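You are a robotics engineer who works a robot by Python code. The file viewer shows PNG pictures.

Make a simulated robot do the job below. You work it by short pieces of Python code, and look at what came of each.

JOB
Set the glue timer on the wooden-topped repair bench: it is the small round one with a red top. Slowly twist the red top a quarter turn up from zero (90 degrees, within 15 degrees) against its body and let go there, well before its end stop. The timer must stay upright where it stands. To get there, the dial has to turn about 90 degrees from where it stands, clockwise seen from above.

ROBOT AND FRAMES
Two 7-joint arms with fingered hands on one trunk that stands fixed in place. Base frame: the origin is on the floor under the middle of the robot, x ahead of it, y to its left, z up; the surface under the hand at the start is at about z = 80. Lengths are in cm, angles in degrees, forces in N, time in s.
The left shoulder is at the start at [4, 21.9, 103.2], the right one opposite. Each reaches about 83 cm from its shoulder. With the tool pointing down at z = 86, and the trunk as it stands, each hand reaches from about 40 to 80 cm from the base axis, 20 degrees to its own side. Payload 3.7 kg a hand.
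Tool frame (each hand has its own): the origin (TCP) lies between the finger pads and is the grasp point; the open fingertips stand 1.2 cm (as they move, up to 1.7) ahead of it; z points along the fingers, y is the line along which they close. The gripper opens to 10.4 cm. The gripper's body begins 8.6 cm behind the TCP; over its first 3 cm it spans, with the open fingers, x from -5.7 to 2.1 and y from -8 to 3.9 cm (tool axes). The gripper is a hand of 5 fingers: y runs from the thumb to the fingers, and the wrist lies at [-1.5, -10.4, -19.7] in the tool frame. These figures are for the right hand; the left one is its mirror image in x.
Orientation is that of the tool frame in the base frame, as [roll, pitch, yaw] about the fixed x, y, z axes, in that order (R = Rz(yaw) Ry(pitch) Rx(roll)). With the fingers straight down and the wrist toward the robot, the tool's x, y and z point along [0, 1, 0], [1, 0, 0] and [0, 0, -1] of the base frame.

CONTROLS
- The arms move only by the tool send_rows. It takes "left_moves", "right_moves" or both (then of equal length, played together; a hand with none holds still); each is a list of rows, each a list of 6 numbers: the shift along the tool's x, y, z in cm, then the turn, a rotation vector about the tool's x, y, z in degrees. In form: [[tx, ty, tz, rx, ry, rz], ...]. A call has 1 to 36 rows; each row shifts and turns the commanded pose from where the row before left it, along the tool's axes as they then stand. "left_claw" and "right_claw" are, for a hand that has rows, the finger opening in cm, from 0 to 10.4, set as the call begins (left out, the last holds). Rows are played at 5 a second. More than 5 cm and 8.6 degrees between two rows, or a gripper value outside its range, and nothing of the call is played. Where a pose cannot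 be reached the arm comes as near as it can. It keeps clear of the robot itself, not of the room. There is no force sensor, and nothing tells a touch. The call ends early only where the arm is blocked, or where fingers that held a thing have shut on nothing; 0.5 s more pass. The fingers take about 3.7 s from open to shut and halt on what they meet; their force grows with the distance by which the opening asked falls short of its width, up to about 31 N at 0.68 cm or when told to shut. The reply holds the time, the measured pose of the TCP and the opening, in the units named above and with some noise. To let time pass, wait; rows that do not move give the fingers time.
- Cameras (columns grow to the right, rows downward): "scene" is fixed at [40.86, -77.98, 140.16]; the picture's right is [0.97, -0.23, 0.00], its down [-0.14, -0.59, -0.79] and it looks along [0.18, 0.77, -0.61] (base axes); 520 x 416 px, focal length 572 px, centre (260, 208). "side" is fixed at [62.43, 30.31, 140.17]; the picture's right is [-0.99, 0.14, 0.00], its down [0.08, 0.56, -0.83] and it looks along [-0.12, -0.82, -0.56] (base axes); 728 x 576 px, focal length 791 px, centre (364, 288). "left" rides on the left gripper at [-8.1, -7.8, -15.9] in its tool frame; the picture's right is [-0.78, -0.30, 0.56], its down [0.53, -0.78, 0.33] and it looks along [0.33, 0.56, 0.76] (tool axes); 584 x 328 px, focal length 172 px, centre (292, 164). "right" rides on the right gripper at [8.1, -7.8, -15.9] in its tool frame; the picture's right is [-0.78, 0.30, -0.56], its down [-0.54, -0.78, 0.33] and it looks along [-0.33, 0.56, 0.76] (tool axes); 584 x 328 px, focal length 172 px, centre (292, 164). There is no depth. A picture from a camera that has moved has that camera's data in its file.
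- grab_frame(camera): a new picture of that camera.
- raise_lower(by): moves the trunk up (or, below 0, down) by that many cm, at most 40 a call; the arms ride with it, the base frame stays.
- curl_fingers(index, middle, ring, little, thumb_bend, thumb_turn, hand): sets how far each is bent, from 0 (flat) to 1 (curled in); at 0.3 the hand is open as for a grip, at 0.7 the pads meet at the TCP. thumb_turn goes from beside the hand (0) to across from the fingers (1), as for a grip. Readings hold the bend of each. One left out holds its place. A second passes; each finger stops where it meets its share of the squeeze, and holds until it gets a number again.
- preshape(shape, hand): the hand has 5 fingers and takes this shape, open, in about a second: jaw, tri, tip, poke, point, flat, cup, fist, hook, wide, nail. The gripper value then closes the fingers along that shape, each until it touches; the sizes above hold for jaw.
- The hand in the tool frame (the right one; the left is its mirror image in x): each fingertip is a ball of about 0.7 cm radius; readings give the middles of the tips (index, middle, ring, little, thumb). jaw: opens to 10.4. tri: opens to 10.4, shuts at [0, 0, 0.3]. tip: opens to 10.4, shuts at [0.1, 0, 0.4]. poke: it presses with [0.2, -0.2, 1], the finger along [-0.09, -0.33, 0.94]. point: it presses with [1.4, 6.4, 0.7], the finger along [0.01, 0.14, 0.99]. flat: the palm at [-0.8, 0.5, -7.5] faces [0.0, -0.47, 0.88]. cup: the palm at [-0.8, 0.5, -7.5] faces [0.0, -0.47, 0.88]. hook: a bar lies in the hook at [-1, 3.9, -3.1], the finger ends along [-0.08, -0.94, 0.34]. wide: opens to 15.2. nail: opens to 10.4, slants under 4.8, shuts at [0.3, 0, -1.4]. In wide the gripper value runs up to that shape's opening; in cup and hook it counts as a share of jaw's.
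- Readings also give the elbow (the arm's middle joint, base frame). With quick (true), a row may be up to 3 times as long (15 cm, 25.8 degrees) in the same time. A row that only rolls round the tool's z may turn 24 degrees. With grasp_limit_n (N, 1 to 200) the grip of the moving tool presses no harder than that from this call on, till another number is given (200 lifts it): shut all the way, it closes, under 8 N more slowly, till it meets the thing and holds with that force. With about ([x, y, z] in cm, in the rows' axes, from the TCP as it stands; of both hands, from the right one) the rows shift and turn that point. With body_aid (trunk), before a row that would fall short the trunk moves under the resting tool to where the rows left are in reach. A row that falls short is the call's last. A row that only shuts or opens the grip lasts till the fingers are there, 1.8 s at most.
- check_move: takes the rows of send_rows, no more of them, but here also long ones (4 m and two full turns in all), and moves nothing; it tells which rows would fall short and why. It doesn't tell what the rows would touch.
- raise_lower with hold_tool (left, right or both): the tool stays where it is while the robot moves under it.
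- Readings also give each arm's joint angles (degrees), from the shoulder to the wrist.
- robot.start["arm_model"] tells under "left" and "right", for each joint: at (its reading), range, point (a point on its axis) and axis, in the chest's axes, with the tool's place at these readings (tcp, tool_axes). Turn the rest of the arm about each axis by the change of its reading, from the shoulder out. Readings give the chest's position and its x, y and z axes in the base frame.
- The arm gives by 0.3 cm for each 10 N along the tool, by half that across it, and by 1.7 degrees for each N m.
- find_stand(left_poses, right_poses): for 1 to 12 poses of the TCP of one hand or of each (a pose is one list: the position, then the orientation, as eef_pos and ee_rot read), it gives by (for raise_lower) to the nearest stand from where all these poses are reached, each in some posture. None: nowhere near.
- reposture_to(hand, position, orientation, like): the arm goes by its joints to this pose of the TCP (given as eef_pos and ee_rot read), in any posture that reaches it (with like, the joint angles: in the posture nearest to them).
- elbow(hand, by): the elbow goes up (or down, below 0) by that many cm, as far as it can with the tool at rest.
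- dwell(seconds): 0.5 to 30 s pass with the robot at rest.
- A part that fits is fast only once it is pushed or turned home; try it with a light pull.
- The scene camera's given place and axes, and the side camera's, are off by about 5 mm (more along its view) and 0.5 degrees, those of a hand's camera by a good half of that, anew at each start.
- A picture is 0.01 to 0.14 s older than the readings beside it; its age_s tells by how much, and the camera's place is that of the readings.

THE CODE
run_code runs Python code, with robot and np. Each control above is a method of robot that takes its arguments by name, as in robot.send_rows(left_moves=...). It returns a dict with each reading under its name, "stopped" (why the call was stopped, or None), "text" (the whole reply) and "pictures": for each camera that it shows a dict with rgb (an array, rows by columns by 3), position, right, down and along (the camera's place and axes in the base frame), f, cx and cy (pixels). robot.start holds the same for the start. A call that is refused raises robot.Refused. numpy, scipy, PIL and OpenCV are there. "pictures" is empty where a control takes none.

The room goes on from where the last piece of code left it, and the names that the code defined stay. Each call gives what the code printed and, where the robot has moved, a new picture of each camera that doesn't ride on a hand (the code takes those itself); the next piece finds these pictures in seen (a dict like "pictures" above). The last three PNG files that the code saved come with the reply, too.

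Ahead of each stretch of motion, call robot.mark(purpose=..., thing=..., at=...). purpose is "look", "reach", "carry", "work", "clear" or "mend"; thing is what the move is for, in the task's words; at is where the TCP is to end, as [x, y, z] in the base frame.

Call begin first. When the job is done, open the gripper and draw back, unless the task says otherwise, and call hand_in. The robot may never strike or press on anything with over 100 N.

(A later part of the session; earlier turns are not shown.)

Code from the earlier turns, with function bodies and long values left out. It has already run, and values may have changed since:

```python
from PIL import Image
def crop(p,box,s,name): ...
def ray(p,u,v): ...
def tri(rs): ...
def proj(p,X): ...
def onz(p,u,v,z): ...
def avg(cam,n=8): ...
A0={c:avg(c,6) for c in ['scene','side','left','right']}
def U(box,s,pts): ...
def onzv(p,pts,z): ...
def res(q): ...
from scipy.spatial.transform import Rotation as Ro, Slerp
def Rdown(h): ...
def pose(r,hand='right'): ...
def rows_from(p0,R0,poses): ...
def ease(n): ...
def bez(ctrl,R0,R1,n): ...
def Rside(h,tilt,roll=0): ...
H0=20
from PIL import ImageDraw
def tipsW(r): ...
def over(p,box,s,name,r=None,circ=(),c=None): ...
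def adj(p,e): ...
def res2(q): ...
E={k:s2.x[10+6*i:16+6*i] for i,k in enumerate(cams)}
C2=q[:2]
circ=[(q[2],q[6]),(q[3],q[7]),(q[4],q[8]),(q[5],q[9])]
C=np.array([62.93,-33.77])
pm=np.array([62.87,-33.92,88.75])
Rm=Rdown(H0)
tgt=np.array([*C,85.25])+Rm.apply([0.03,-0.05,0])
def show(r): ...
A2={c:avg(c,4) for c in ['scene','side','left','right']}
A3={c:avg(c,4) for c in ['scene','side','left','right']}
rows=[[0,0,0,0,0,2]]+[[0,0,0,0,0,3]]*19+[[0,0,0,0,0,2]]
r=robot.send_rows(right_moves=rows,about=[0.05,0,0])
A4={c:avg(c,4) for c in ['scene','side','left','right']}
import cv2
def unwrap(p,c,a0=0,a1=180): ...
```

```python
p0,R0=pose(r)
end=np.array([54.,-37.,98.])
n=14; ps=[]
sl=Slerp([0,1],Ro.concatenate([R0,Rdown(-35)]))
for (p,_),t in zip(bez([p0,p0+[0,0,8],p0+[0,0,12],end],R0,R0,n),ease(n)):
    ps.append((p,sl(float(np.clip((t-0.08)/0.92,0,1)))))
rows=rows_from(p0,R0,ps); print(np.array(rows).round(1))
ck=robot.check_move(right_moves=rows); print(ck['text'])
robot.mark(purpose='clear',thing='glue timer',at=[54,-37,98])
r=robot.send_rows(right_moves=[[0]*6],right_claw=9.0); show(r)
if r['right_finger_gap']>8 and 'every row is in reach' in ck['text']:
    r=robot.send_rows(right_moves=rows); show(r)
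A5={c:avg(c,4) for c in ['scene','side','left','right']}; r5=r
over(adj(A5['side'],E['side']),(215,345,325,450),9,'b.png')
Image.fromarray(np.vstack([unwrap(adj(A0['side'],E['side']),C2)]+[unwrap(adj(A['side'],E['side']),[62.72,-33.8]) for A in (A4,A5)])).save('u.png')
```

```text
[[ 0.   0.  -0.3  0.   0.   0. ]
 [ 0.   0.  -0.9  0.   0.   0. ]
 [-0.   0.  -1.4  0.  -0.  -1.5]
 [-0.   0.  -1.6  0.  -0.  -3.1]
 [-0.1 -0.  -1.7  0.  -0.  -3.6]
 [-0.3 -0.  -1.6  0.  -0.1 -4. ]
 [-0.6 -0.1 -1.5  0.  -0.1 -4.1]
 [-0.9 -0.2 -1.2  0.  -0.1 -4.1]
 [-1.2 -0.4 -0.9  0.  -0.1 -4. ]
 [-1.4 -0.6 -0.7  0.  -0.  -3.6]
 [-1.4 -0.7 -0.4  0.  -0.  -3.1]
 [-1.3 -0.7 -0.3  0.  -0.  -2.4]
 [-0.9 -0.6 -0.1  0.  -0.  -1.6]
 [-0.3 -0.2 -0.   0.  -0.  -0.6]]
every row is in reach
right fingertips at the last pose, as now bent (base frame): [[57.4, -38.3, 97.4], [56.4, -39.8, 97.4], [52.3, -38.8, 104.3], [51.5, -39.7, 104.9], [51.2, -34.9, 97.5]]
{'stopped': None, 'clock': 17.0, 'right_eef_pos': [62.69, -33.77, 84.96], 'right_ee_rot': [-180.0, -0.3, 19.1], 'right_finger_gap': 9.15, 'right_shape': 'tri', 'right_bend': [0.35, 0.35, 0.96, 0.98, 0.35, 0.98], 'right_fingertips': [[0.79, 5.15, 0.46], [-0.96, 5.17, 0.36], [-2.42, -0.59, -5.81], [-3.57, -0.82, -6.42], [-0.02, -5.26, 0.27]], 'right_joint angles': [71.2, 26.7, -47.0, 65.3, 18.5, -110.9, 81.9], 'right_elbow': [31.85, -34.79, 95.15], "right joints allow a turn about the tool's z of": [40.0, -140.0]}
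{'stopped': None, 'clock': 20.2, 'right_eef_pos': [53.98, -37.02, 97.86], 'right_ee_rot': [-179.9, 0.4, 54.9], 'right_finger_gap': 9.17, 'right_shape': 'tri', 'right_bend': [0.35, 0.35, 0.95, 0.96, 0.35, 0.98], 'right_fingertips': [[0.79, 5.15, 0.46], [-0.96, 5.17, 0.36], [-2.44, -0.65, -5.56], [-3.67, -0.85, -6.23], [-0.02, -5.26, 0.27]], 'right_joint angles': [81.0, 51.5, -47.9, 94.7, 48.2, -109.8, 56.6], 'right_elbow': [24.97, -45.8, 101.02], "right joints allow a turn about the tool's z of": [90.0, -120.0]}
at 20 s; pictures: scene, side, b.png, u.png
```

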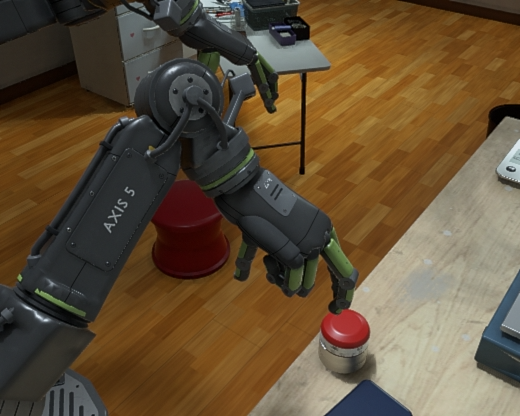

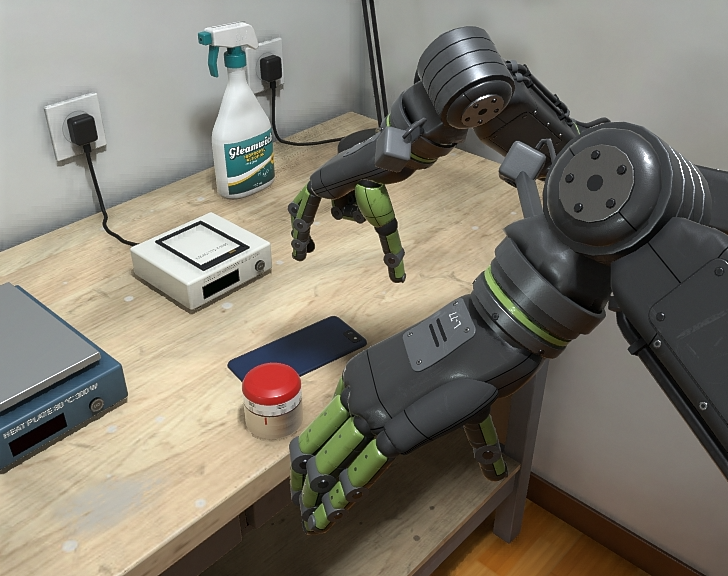

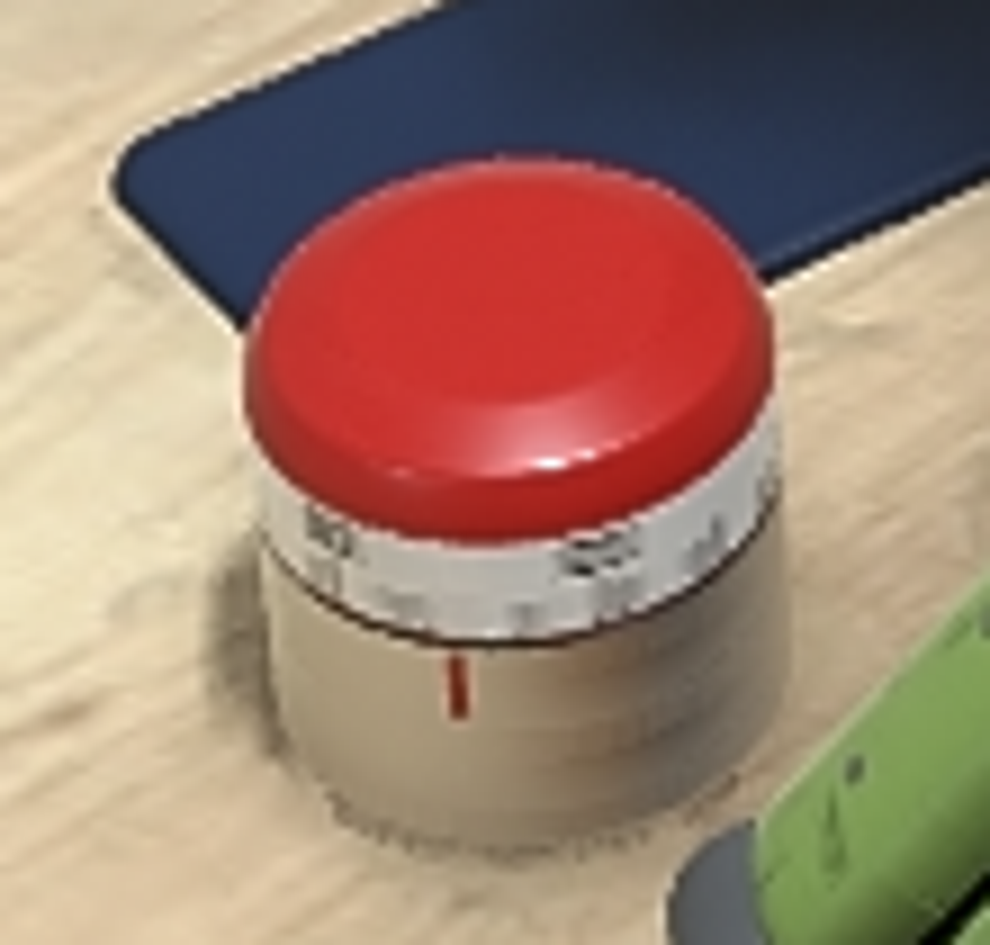

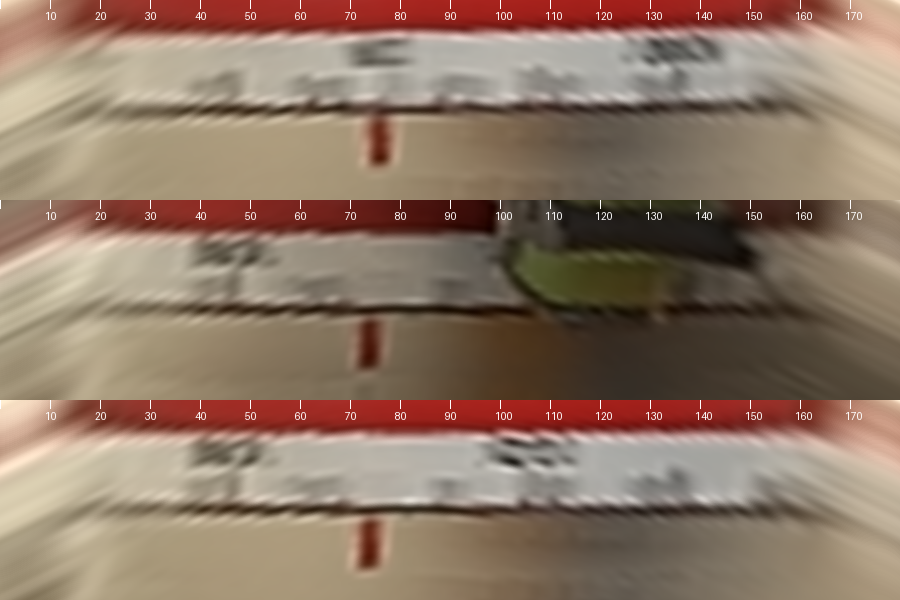

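Request:
hand_in()

```text
Handed in.
```

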